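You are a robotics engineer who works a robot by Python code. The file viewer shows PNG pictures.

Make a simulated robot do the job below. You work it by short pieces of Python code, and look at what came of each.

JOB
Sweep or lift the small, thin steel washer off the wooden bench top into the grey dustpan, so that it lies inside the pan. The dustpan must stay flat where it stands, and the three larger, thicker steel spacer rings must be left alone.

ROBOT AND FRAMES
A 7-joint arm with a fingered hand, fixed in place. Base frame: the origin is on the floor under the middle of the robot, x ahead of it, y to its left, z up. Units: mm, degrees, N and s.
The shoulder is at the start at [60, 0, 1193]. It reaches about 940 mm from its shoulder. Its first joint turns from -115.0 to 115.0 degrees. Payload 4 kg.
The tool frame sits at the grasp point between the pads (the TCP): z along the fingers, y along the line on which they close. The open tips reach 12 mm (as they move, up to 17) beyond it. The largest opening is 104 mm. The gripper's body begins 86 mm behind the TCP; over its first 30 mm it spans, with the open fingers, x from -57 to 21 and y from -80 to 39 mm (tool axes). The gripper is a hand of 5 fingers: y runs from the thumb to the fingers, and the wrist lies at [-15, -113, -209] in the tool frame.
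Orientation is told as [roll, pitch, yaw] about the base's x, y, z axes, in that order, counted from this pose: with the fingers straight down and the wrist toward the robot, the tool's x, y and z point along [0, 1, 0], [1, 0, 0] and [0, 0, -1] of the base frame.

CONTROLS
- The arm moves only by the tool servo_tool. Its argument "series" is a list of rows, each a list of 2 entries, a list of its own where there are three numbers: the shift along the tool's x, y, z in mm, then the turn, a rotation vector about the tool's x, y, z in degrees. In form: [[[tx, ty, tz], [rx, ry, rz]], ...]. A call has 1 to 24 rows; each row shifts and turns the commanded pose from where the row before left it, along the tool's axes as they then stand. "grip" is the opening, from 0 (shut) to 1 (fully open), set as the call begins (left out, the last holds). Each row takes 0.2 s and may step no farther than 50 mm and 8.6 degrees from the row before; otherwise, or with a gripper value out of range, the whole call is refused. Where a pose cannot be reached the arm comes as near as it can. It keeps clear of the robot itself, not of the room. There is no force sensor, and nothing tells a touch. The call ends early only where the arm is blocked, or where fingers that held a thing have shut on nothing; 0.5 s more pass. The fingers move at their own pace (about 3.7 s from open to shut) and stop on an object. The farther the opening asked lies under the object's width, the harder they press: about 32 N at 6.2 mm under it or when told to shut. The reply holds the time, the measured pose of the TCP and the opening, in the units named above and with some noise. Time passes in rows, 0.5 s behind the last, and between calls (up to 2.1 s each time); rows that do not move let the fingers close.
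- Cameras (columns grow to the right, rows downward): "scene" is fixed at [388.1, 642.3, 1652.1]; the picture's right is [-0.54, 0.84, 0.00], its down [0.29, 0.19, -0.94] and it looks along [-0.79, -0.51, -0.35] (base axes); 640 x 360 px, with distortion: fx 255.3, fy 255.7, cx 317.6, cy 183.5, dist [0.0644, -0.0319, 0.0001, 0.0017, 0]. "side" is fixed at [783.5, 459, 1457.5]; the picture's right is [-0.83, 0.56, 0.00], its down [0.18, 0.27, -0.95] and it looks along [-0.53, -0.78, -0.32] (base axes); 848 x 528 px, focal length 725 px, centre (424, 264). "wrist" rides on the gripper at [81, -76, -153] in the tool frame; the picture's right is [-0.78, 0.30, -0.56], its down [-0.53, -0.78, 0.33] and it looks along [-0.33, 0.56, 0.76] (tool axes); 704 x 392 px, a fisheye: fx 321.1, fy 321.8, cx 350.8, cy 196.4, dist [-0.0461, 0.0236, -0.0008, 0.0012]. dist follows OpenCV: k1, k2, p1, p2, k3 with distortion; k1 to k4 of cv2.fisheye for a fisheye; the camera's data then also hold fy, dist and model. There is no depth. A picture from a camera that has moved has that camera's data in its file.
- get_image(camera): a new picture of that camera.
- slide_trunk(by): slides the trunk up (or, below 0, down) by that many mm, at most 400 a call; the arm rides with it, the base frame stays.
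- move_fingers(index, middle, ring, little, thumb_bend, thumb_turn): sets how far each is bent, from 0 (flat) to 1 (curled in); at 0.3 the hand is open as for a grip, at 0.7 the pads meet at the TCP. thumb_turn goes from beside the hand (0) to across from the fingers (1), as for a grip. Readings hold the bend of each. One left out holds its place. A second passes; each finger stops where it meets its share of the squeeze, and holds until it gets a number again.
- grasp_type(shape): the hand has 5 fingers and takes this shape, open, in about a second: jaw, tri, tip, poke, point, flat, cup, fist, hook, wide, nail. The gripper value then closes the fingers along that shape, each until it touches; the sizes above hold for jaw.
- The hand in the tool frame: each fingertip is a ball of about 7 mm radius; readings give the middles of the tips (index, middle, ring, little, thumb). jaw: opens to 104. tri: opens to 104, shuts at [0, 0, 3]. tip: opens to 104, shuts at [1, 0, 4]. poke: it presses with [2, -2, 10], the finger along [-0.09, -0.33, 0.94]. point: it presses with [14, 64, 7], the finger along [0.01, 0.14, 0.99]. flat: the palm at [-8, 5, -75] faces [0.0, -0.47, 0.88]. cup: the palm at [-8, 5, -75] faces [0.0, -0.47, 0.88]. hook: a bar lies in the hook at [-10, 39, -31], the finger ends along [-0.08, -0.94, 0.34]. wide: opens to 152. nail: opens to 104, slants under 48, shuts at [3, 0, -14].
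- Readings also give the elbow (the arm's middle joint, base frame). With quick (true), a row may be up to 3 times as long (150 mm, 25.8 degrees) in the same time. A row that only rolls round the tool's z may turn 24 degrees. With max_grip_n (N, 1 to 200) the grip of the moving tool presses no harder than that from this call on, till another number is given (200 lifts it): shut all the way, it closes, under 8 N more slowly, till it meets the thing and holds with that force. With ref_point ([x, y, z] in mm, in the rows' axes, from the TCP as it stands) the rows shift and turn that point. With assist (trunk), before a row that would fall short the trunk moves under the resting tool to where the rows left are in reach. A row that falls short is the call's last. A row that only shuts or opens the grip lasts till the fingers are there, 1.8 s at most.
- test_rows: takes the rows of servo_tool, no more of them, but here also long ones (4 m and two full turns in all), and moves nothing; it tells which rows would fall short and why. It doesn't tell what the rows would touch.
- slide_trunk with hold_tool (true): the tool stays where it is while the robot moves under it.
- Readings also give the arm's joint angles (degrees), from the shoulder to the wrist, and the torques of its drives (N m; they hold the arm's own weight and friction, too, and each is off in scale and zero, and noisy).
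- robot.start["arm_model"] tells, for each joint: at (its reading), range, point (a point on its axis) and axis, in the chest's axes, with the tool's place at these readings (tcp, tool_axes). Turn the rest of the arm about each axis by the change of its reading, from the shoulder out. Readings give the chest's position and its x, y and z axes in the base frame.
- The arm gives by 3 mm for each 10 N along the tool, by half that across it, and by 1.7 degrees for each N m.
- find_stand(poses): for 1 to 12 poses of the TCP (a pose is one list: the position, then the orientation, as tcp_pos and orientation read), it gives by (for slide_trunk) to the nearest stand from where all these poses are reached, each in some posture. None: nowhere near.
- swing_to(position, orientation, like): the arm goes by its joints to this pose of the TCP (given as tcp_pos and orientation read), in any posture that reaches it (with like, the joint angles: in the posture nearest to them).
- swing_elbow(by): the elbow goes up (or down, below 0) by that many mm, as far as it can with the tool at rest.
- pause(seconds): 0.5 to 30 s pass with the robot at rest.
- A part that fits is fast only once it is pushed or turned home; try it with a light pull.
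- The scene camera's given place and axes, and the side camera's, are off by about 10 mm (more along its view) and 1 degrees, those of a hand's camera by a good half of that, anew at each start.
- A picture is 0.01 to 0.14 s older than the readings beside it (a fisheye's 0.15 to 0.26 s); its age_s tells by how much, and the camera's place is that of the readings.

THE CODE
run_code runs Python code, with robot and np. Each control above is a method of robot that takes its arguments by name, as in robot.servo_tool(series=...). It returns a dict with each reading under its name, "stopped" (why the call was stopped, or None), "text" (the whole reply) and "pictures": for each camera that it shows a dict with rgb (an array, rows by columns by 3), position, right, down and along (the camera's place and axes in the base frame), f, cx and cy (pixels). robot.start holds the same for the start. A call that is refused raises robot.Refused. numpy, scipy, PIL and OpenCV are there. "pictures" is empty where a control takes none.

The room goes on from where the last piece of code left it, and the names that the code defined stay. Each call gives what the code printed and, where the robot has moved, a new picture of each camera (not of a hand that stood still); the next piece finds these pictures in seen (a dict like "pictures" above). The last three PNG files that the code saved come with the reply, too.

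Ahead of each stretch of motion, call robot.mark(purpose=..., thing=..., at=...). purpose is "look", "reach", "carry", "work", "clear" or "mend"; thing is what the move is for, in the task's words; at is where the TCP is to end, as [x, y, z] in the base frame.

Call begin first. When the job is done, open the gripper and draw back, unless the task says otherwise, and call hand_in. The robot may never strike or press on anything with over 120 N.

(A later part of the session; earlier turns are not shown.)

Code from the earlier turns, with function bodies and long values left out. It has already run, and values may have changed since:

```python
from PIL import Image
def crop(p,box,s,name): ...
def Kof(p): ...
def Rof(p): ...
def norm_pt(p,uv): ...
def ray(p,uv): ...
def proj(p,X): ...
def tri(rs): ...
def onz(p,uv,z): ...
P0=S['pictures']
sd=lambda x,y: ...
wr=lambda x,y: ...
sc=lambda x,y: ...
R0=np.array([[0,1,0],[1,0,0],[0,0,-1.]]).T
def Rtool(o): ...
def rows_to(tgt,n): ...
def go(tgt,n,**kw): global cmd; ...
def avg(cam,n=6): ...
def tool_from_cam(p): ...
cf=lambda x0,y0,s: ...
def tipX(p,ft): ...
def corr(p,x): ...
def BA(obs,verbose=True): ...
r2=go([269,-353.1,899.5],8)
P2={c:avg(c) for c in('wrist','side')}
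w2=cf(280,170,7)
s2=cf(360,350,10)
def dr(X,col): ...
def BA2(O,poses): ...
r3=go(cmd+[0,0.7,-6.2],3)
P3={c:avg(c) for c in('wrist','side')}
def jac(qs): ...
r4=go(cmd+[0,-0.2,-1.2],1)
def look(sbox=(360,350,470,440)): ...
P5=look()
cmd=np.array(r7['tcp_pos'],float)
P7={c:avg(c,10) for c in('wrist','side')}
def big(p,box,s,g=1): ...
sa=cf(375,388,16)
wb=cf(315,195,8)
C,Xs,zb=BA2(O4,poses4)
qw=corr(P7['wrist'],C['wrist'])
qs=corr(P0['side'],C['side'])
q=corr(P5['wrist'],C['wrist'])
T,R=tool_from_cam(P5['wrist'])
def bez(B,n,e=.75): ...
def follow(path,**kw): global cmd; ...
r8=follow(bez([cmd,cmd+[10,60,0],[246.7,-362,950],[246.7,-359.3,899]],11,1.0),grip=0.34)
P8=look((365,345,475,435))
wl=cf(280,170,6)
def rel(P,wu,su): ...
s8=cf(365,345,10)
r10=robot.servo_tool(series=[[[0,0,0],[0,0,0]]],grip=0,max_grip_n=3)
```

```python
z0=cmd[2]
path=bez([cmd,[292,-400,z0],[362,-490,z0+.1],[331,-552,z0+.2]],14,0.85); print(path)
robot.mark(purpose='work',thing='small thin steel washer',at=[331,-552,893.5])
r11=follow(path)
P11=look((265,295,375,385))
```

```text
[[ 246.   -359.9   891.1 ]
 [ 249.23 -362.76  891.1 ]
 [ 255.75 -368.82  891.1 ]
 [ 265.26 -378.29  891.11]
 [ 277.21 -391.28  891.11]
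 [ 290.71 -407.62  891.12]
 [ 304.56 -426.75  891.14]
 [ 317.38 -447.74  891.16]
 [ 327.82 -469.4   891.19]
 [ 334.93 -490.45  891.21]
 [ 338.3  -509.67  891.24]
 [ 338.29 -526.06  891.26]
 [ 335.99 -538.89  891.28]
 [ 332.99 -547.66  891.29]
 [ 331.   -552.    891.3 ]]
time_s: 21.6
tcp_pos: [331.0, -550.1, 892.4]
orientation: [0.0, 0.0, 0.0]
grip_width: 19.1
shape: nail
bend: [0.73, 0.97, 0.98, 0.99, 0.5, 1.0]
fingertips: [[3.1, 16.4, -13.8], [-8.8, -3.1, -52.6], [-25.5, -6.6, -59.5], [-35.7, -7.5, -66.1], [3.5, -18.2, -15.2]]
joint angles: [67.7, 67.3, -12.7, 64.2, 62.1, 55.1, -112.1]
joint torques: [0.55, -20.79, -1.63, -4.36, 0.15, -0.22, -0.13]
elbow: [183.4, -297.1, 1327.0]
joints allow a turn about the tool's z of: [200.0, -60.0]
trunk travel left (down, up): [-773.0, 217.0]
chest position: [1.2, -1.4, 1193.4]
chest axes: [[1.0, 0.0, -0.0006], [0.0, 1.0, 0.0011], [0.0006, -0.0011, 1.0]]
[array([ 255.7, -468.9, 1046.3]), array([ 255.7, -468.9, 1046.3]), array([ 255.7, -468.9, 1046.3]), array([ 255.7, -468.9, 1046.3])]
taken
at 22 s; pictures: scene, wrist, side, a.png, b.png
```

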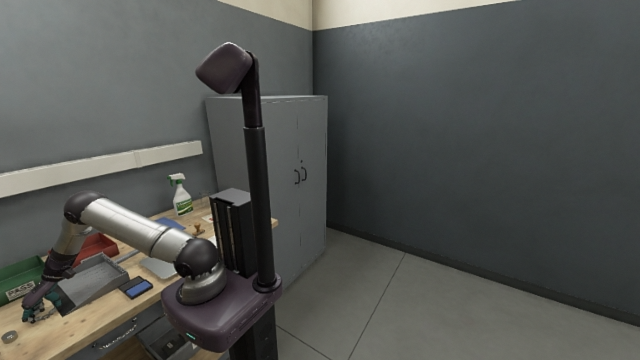

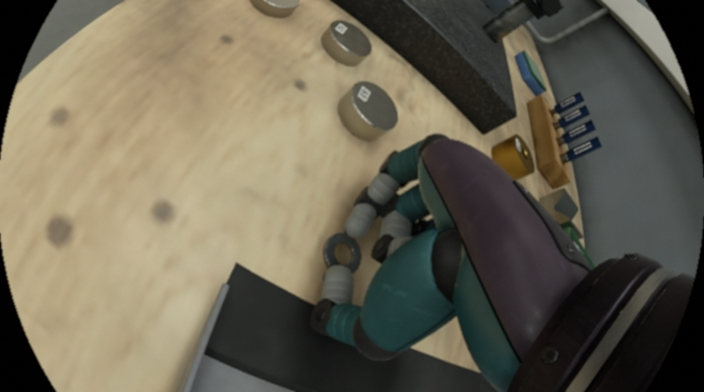

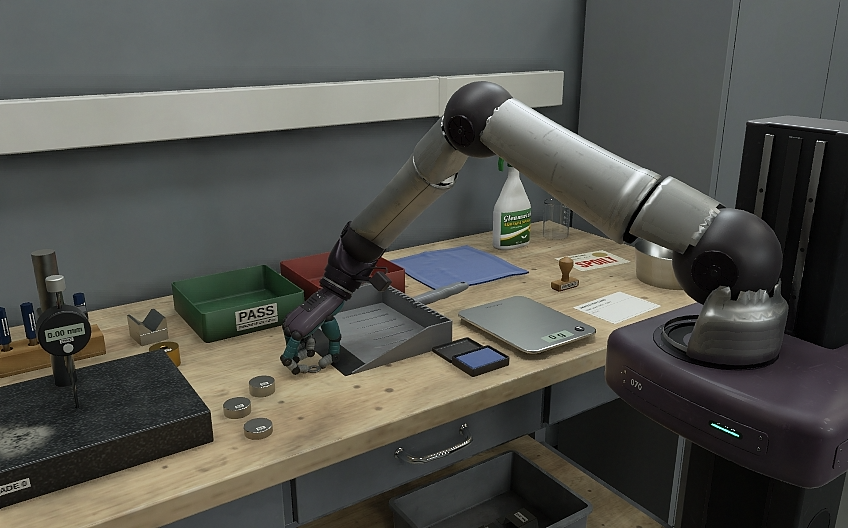

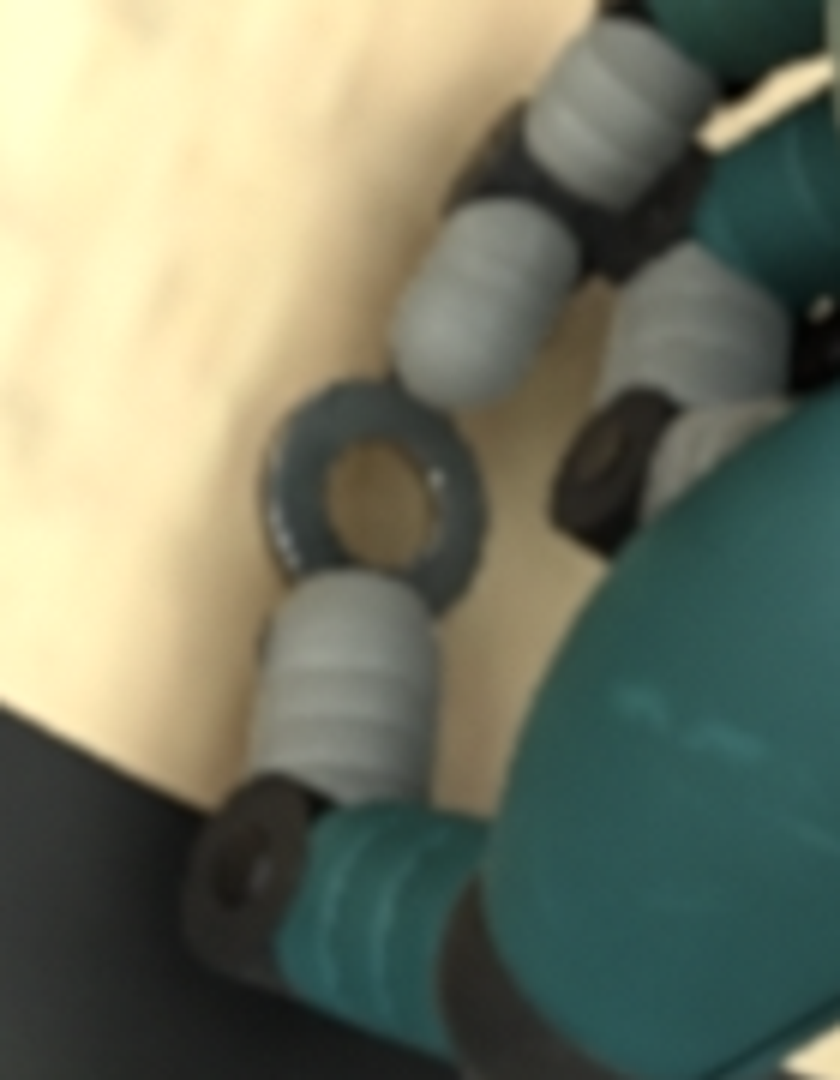

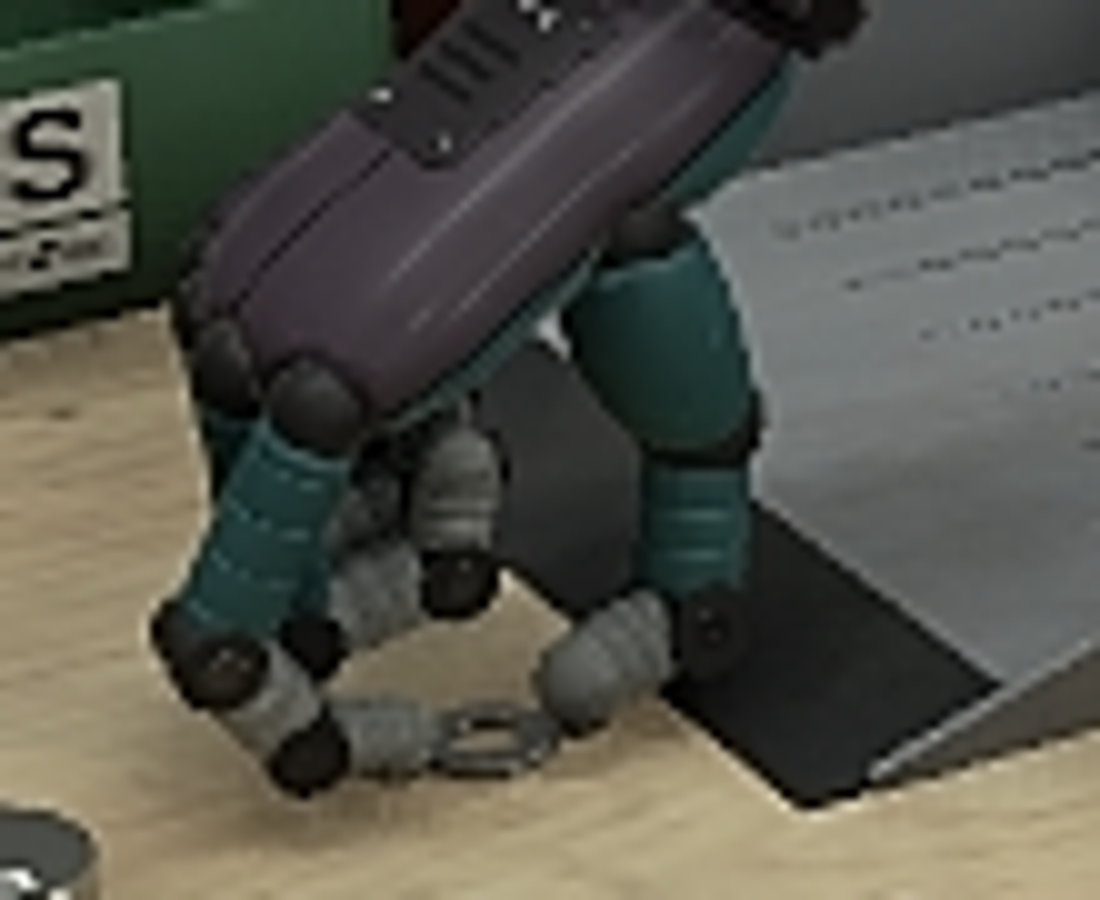

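```python
from scipy.ndimage import map_coordinates
def edge_x(P,xs,ys,z):
    q=corr(P['wrist'],C['wrist']); g=P['wrist']['rgb'].mean(2); out=[]
    for y in ys:
        uv=np.array([proj(q,[x,y,z]) for x in xs]); v=map_coordinates(g,[uv[:,1],uv[:,0]],order=3)
        d=np.abs(np.gradient(v)); d=np.where(d>.4*d.max(),d,0); out.append((d*xs).sum()/d.sum())
    return np.mean(out),q['position']
for nm,xs,ys in(('lip',np.arange(291,306,.2),[-503,-507,-511,-515]),('top',np.arange(245,262,.2),[-512,-515,-518,-521])):
    a,ca=edge_x(P7,xs,ys,900);b,cb=edge_x(P11,xs,ys,900)
    ka=(ca[0]-a)/(ca[2]-900);kb=(cb[0]-b)/(cb[2]-900);h=(b-a)/(ka-kb); print(nm,a,b,'h',h,'x',a+ka*h)
print(jac(r11['joint angles']), jac(r11['joint angles'])[0]+r11['chest position'])
```

```text
lip 298.46585271075185 299.37125552773864 h -2.0992931873064506 x 299.9168107877354
top 254.59335908770566 252.3284395924577 h 4.177680447478313 x 252.551418553713
(array([ 330.28, -550.05, -298.65]), array([[-0.55, -0.27, -0.  ],
       [-0.11,  0.28, -0.61],
       [ 0.47,  0.21,  0.04],
       [-0.18,  0.38, -0.28],
       [ 0.17, -0.05,  0.09],
       [ 0.07,  0.22,  0.05],
       [ 0.01,  0.04,  0.01]])) [ 331.48 -551.45  894.75]
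at 22 s; pictures: none, as the robot has not moved
```

```python
xs=np.array([331,328,320,306,288,268,247,227,208,193,183,179.])
zs=np.array([cmd[2],894.2,895.9,897.7,900,902,902,902,902,901.8,901.5,901.3])
ys=np.array([-552,-555,-561,-568,-575,-581,-586,-590,-593,-595,-596,-596.3])
robot.mark(purpose='carry',thing='small thin steel washer',at=[179,-596,899.5])
r12=follow(np.c_[xs,ys,zs])
P12=look((320,270,430,360))
```

```text
time_s: 24.3
tcp_pos: [177.8, -594.8, 901.2]
orientation: [0.1, 0.0, 0.0]
grip_width: 18.3
shape: nail
bend: [0.73, 0.97, 0.98, 0.99, 0.5, 1.0]
fingertips: [[3.1, 16.4, -13.8], [-9.2, -3.6, -52.5], [-25.5, -6.6, -59.5], [-35.7, -7.5, -66.1], [2.1, -17.6, -14.3]]
joint angles: [82.1, 69.9, -15.6, 57.2, 58.3, 67.1, -118.4]
joint torques: [-0.2, -24.39, -1.28, -5.47, 0.58, 0.48, 0.01]
elbow: [106.4, -324.0, 1312.3]
joints allow a turn about the tool's z of: [220.0, -50.0]
trunk travel left (down, up): [-773.0, 217.0]
chest position: [-0.4, -0.9, 1191.7]
chest axes: [[1.0, 0.0, -0.0002], [0.0, 1.0, 0.0017], [0.0002, -0.0017, 1.0]]
[array([ 100.5, -513.4, 1053.6]), array([ 100.5, -513.4, 1053.6]), array([ 100.5, -513.4, 1053.6]), array([ 100.5, -513.4, 1053.6])]
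taken
at 24 s; pictures: scene, wrist, side, a.png, b.png
```

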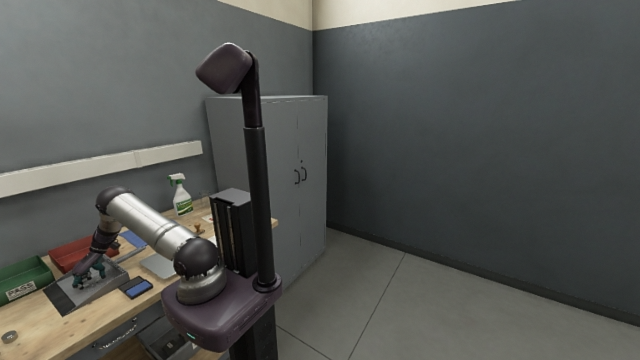

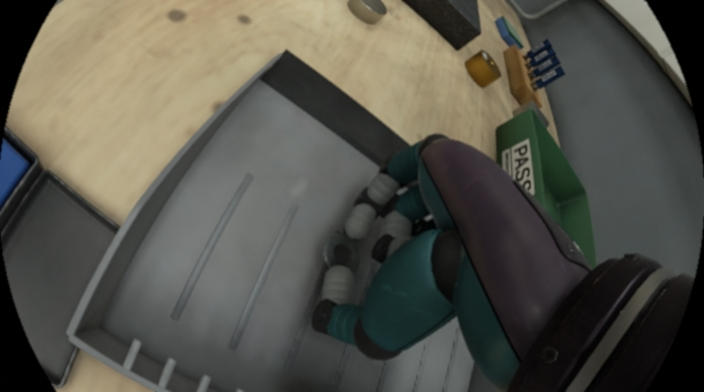

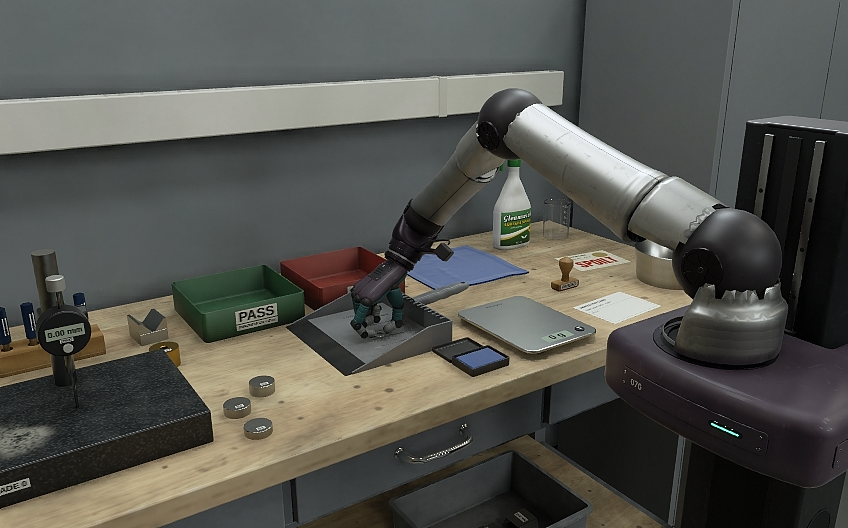

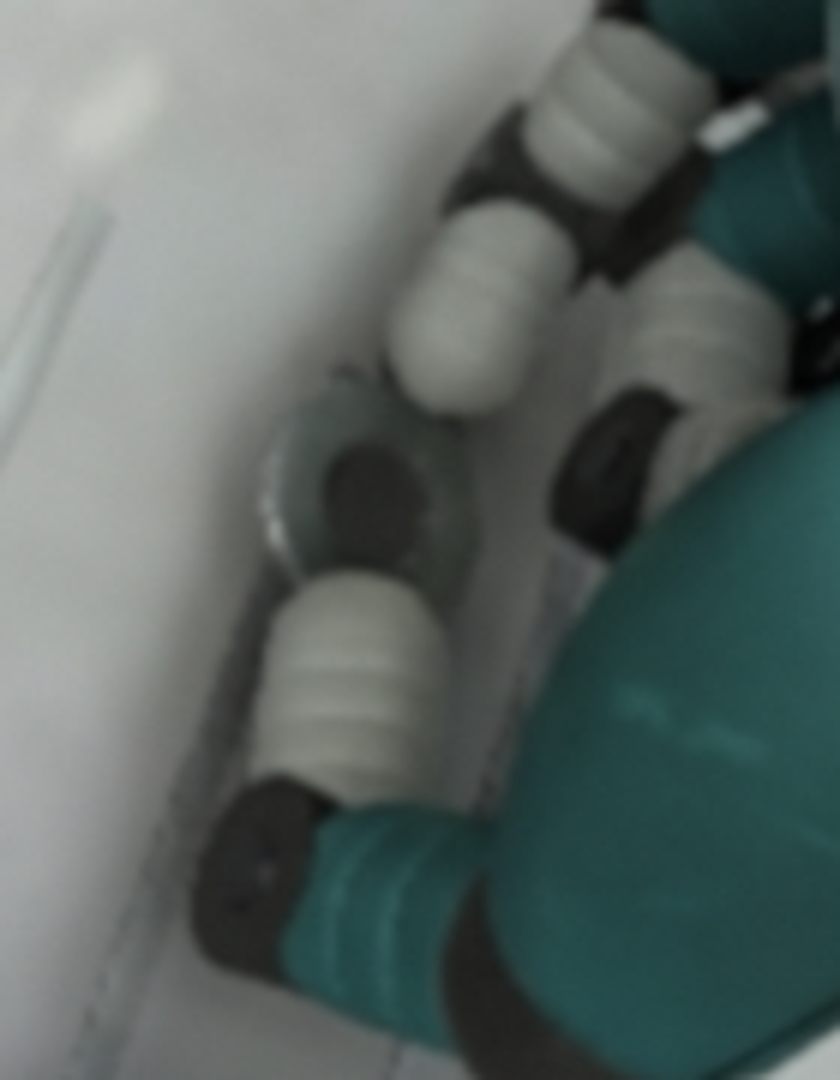

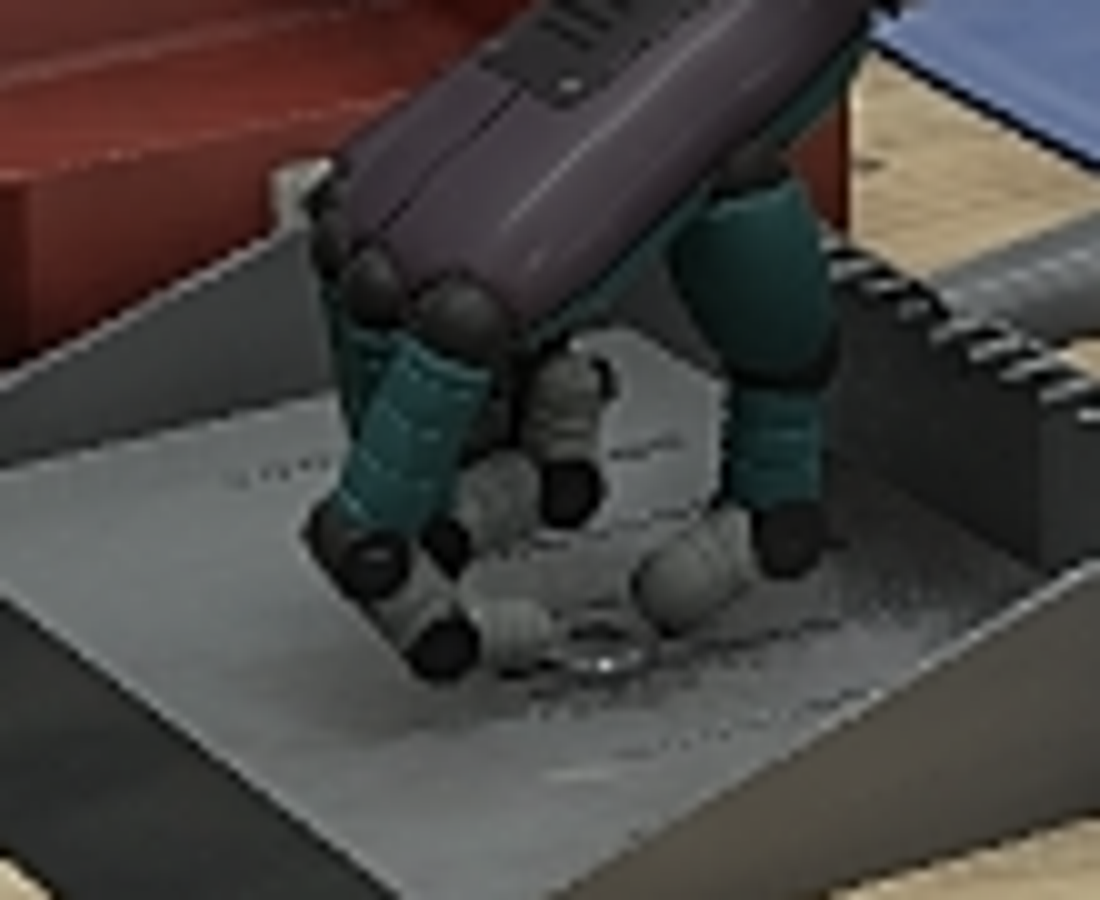

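```python
q=corr(P12['wrist'],C['wrist']); s12=cf(320,270,10)
print('rib2 back',tri([ray(q,(233,348)),ray(qs,sd(853,318))]))
print('rib2 front',tri([ray(q,(296,207)),ray(qs,sd(692,358))]))
print('rib1 front',tri([ray(q,(250,175)),ray(qs,sd(726,384))]))
print('lip corner',tri([ray(q,(286,50)),ray(qs,sd(583,504))]))
print('washer',tri([ray(q,wl(374,503)),ray(qs,s12(598,641))]))
```

```text
rib2 back (array([ 113.52, -561.92,  911.94]), [9.7, 9.7])
rib2 front (array([ 197.41, -564.59,  907.73]), [10.8, 10.8])
rib1 front (array([ 197.77, -532.91,  908.64]), [10.8, 10.8])
lip corner (array([ 298.17, -495.58,  900.21]), [0.6, 0.6])
washer (array([ 177.97, -591.81,  909.12]), [0.2, 0.2])
at 24 s; pictures: none, as the robot has not moved
```

```python
print(tri([ray(q,(296,206)),ray(qs,sd(726,384))]))
print(tri([ray(q,wl(358,374)),ray(qs,sd(692,358))]))
```

```text
(array([ 192.81, -558.92,  901.51]), [1.2, 1.2])
(array([ 193.14, -589.2 ,  902.64]), [1.1, 1.1])
at 24 s; pictures: none, as the robot has not moved
```

```python
robot.mark(purpose='carry',thing='small thin steel washer',at=[179,-596,897])
r13=go(cmd+[0,0,-4.3],2)
robot.mark(purpose='clear',thing='small thin steel washer',at=[205,-500,1080])
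r14=robot.servo_tool(series=[[[0,0,0],[0,0,0]]],grip=0.38); print(r14['text'])
P14=look((320,270,430,360))
```

```text
time_s: 25.0
tcp_pos: [179.6, -596.0, 897.7]
orientation: [0.1, 0.0, 0.0]
grip_width: 18.3
shape: nail
bend: [0.73, 0.97, 0.98, 0.99, 0.5, 1.0]
fingertips: [[3.1, 16.4, -13.8], [-9.2, -3.6, -52.5], [-25.5, -6.6, -59.5], [-35.7, -7.5, -66.1], [2.1, -17.6, -14.3]]
joint angles: [82.1, 70.2, -15.5, 57.2, 58.3, 66.8, -118.6]
joint torques: [-0.24, -23.24, -0.83, -5.07, 0.64, 0.22, -0.08]
elbow: [107.3, -327.8, 1312.3]
joints allow a turn about the tool's z of: [220.0, -50.0]
trunk travel left (down, up): [-773.0, 217.0]
chest position: [-0.4, -0.9, 1191.8]
chest axes: [[1.0, 0.0, -0.0002], [0.0, 1.0, 0.0017], [0.0002, -0.0017, 1.0]]
time_s: 26.4
tcp_pos: [179.7, -595.9, 897.5]
orientation: [0.1, 0.0, 0.0]
grip_width: 40.6
shape: nail
bend: [0.65, 0.93, 0.95, 0.96, 0.42, 1.0]
fingertips: [[0.2, 27.2, -14.5], [-9.0, -4.6, -46.4], [-25.1, -6.8, -56.2], [-36.9, -7.3, -62.0], [0.8, -28.1, -15.0]]
joint angles: [82.2, 70.3, -15.4, 57.2, 58.4, 66.8, -118.6]
joint torques: [-0.11, -23.37, -1.19, -4.76, 0.49, 0.29, -0.07]
elbow: [107.3, -327.8, 1312.3]
joints allow a turn about the tool's z of: [220.0, -50.0]
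trunk travel left (down, up): [-773.0, 217.0]
chest position: [-0.4, -0.8, 1191.7]
chest axes: [[1.0, 0.0, -0.0002], [0.0, 1.0, 0.0016], [0.0002, -0.0016, 1.0]]
[array([ 102.2, -513.9, 1049.7]), array([ 102.2, -513.9, 1049.7]), array([ 102.2, -513.9, 1049.7]), array([ 102.2, -513.9, 1049.7])]
taken
at 26 s; pictures: scene, wrist, side, a.png, b.png
```

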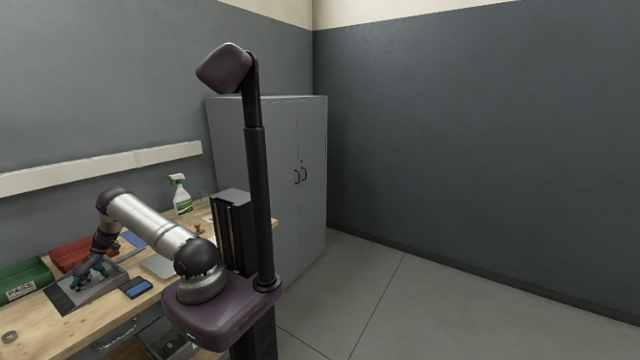

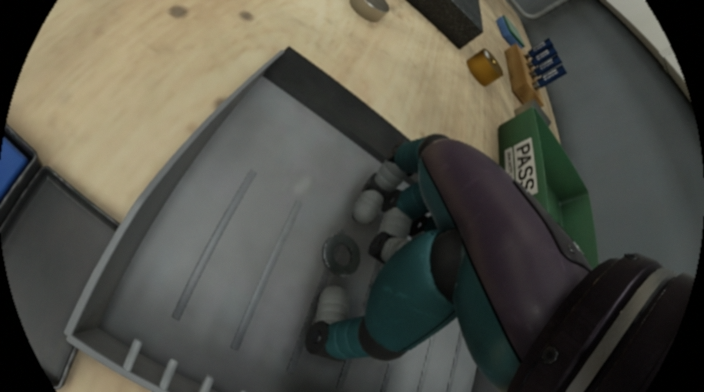

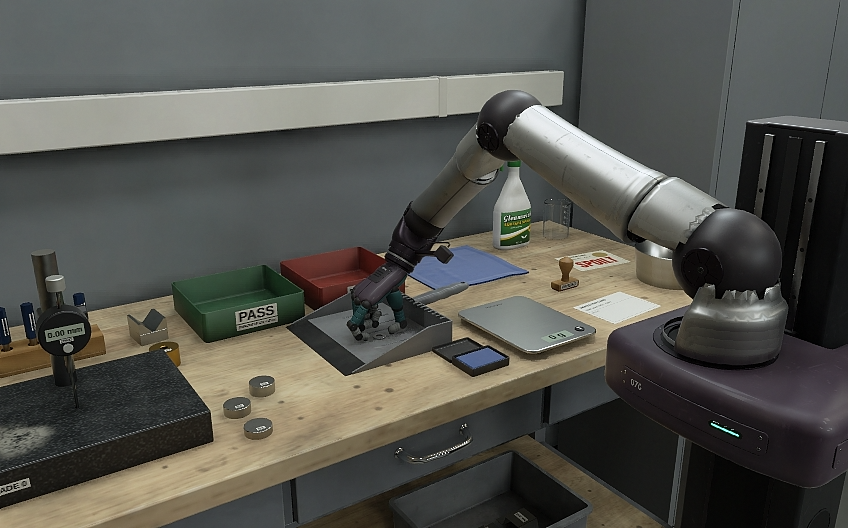

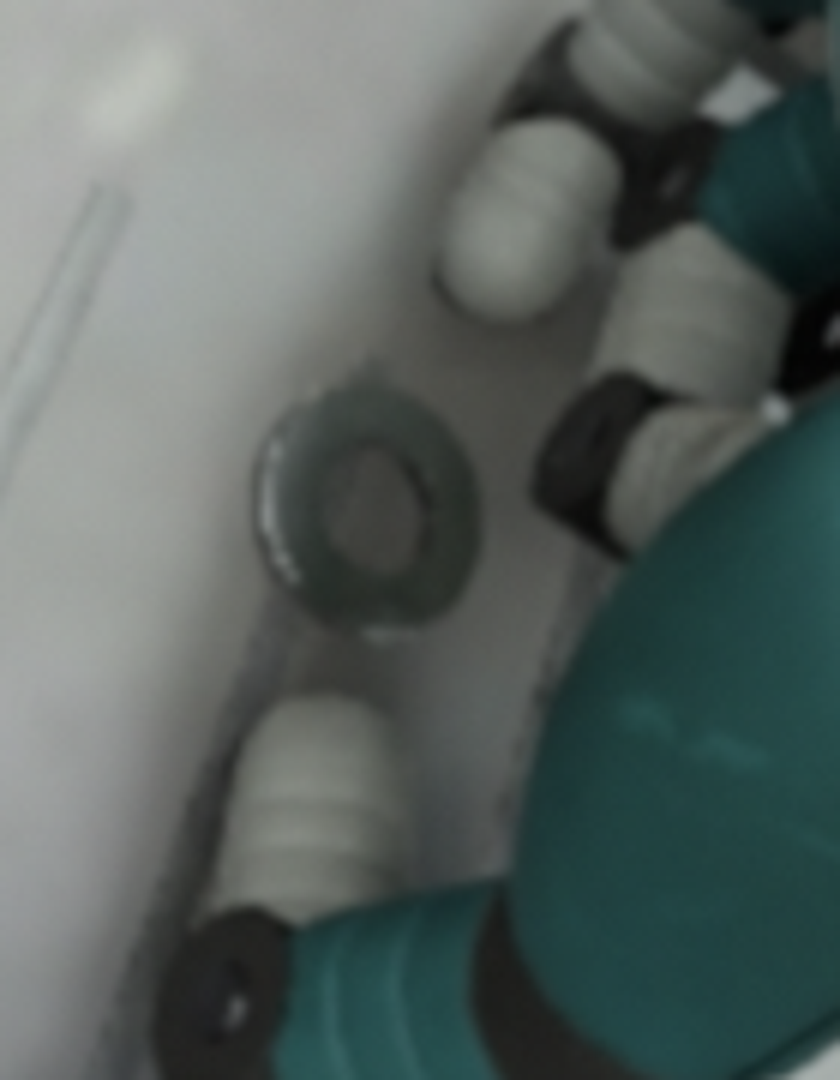

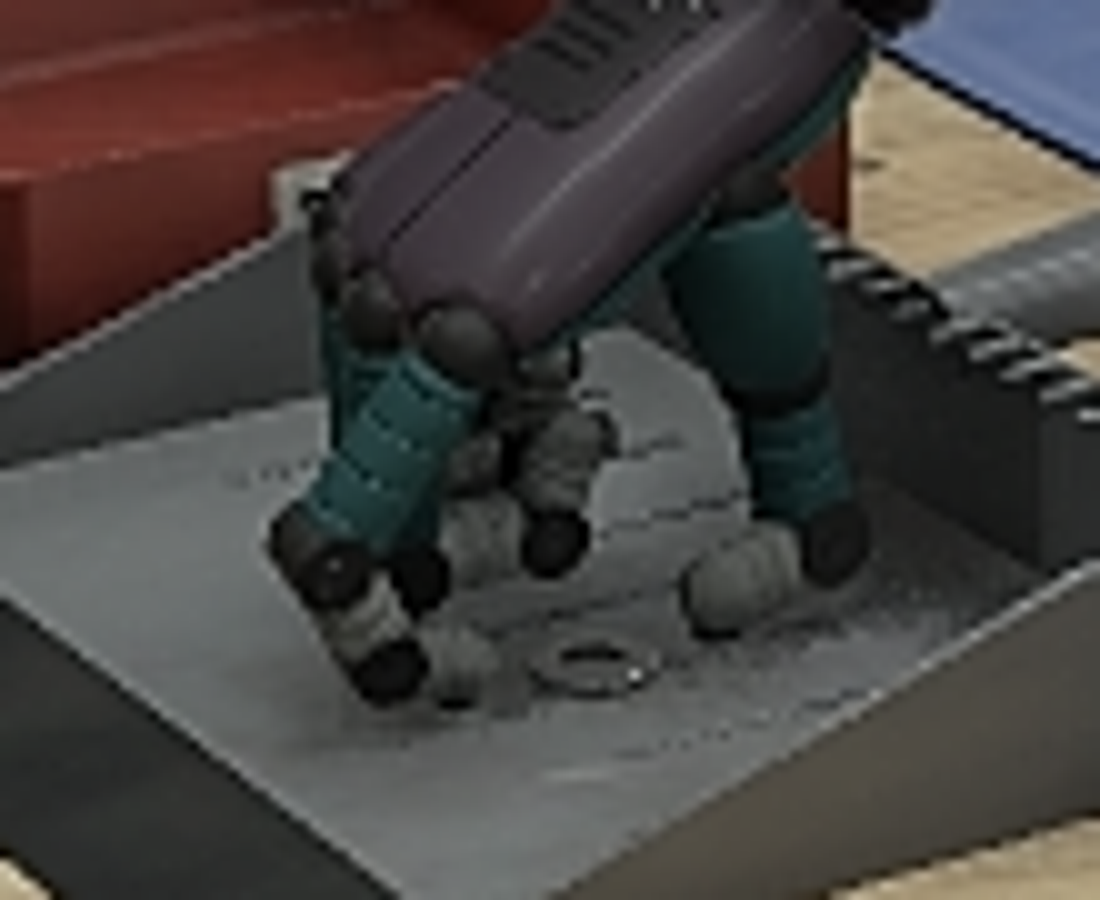

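```python
robot.mark(purpose='clear',thing='small thin steel washer',at=[205,-500,1100])
go(cmd+[0,0,45],3)
r15=follow(bez([cmd,cmd+[0,0,60],[195,-540,1065],[205,-500,1100]],9,.7),grip=1)
PF={c:avg(c,6) for c in('side','wrist')}
Image.fromarray(np.vstack([big(P0['side'],(200,265,520,450),4),big(PF['side'],(200,265,520,450),4)])).save('a.png')
```

```text
time_s: 27.5
tcp_pos: [178.5, -595.0, 941.4]
orientation: [0.0, 0.0, 0.0]
grip_width: 40.4
shape: nail
bend: [0.65, 0.93, 0.95, 0.96, 0.42, 1.0]
fingertips: [[0.2, 27.2, -14.5], [-9.0, -4.6, -46.4], [-25.3, -6.6, -55.4], [-36.9, -7.3, -62.0], [2.5, -27.8, -15.5]]
joint angles: [81.8, 65.4, -15.9, 58.7, 56.7, 69.2, -116.2]
joint torques: [-0.1, -24.43, -1.22, -5.6, 0.62, 0.47, 0.02]
elbow: [108.4, -314.7, 1338.9]
joints allow a turn about the tool's z of: [90.0, -50.0]
trunk travel left (down, up): [-773.0, 217.0]
chest position: [-0.4, -0.9, 1191.7]
chest axes: [[1.0, 0.0, -0.0002], [0.0, 1.0, 0.0016], [0.0002, -0.0016, 1.0]]
time_s: 29.8
tcp_pos: [204.7, -499.2, 1100.0]
orientation: [0.0, 0.0, -0.1]
grip_width: 94.5
shape: nail
bend: [0.31, 0.93, 0.95, 0.96, 0.04, 0.97]
fingertips: [[0.0, 58.0, 1.6], [-9.0, -4.6, -46.4], [-25.3, -6.6, -55.4], [-36.9, -7.3, -62.0], [0.8, -59.2, 0.8]]
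joint angles: [73.0, 37.5, -20.5, 82.2, 52.9, 71.9, -111.4]
joint torques: [-0.64, -18.81, -1.51, -5.43, 0.63, 0.39, 0.02]
elbow: [121.2, -204.7, 1470.7]
joints allow a turn about the tool's z of: [250.0, -100.0]
trunk travel left (down, up): [-773.0, 217.0]
chest position: [0.4, -1.3, 1191.6]
chest axes: [[1.0, 0.0, -0.0003], [0.0, 1.0, 0.001], [0.0003, -0.001, 1.0]]
[array([ 127.2, -417.7, 1252.9]), array([ 127.2, -417.6, 1252.9]), array([ 127.2, -417.6, 1252.9]), array([ 127.2, -417.7, 1252.9]), array([ 127.2, -417.6, 1252.9]), array([ 127.2, -417.7, 1252.9])]
taken
at 33 s; pictures: scene, wrist, side, a.png
```

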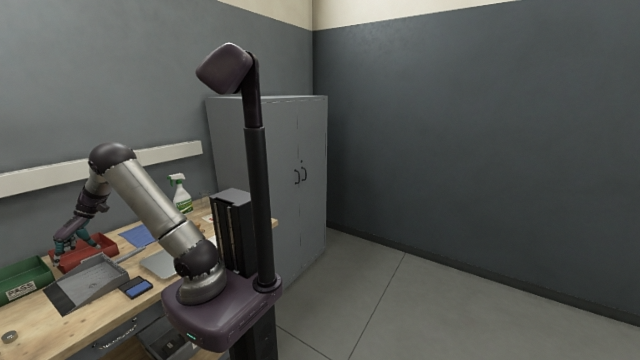

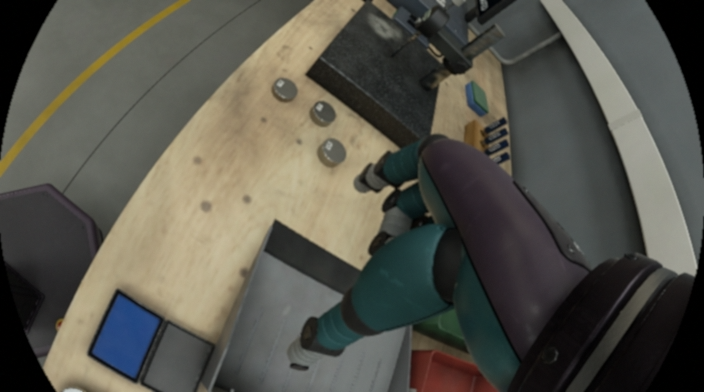

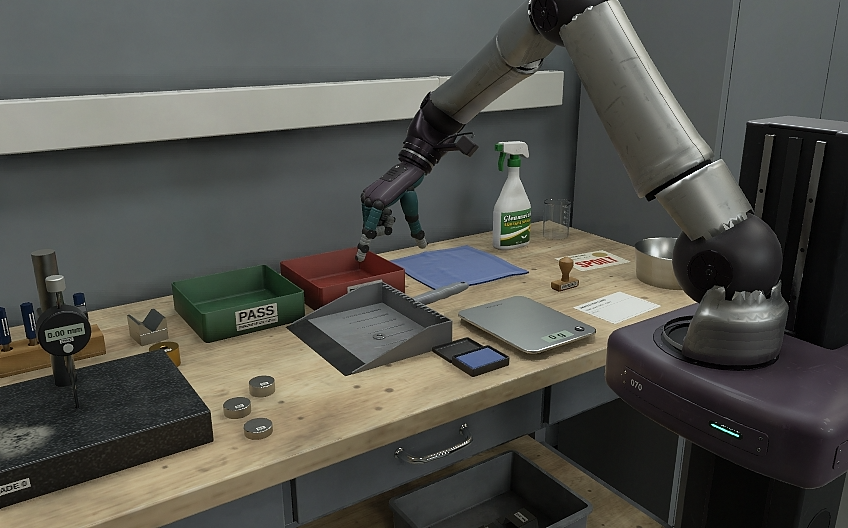

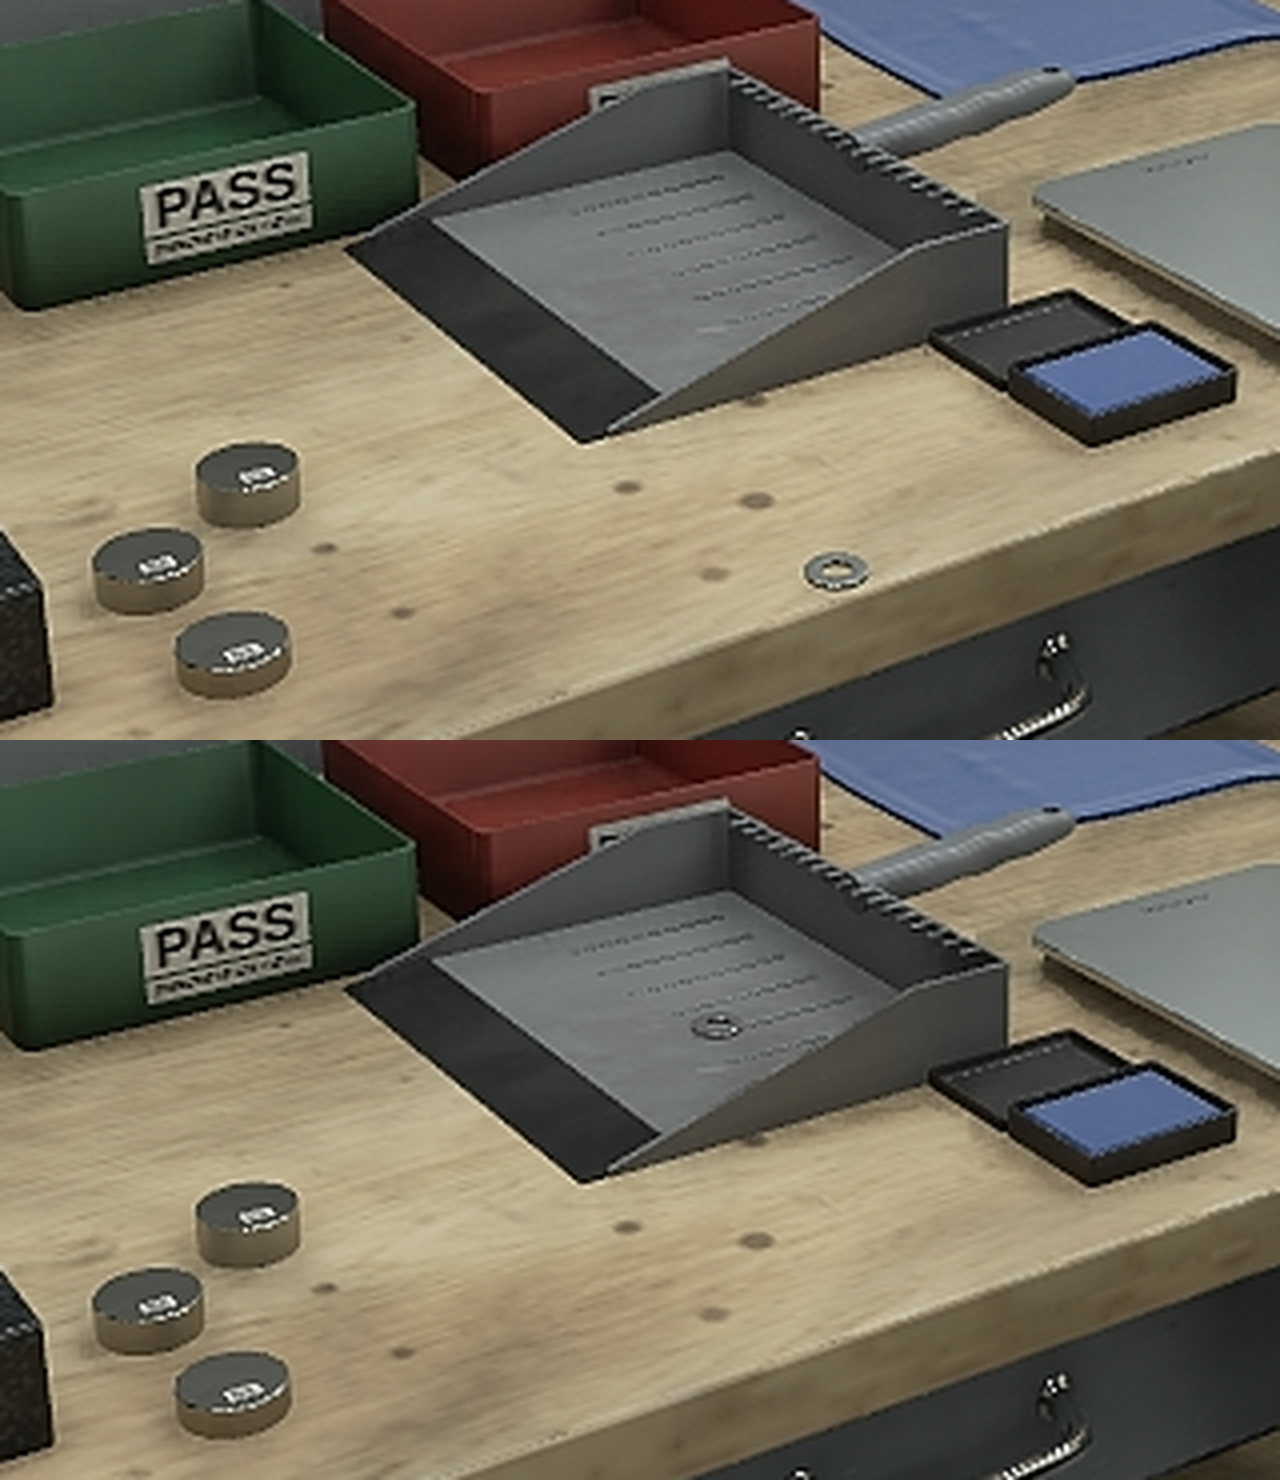

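Request:
hand_in()

```text
Handed in.
```

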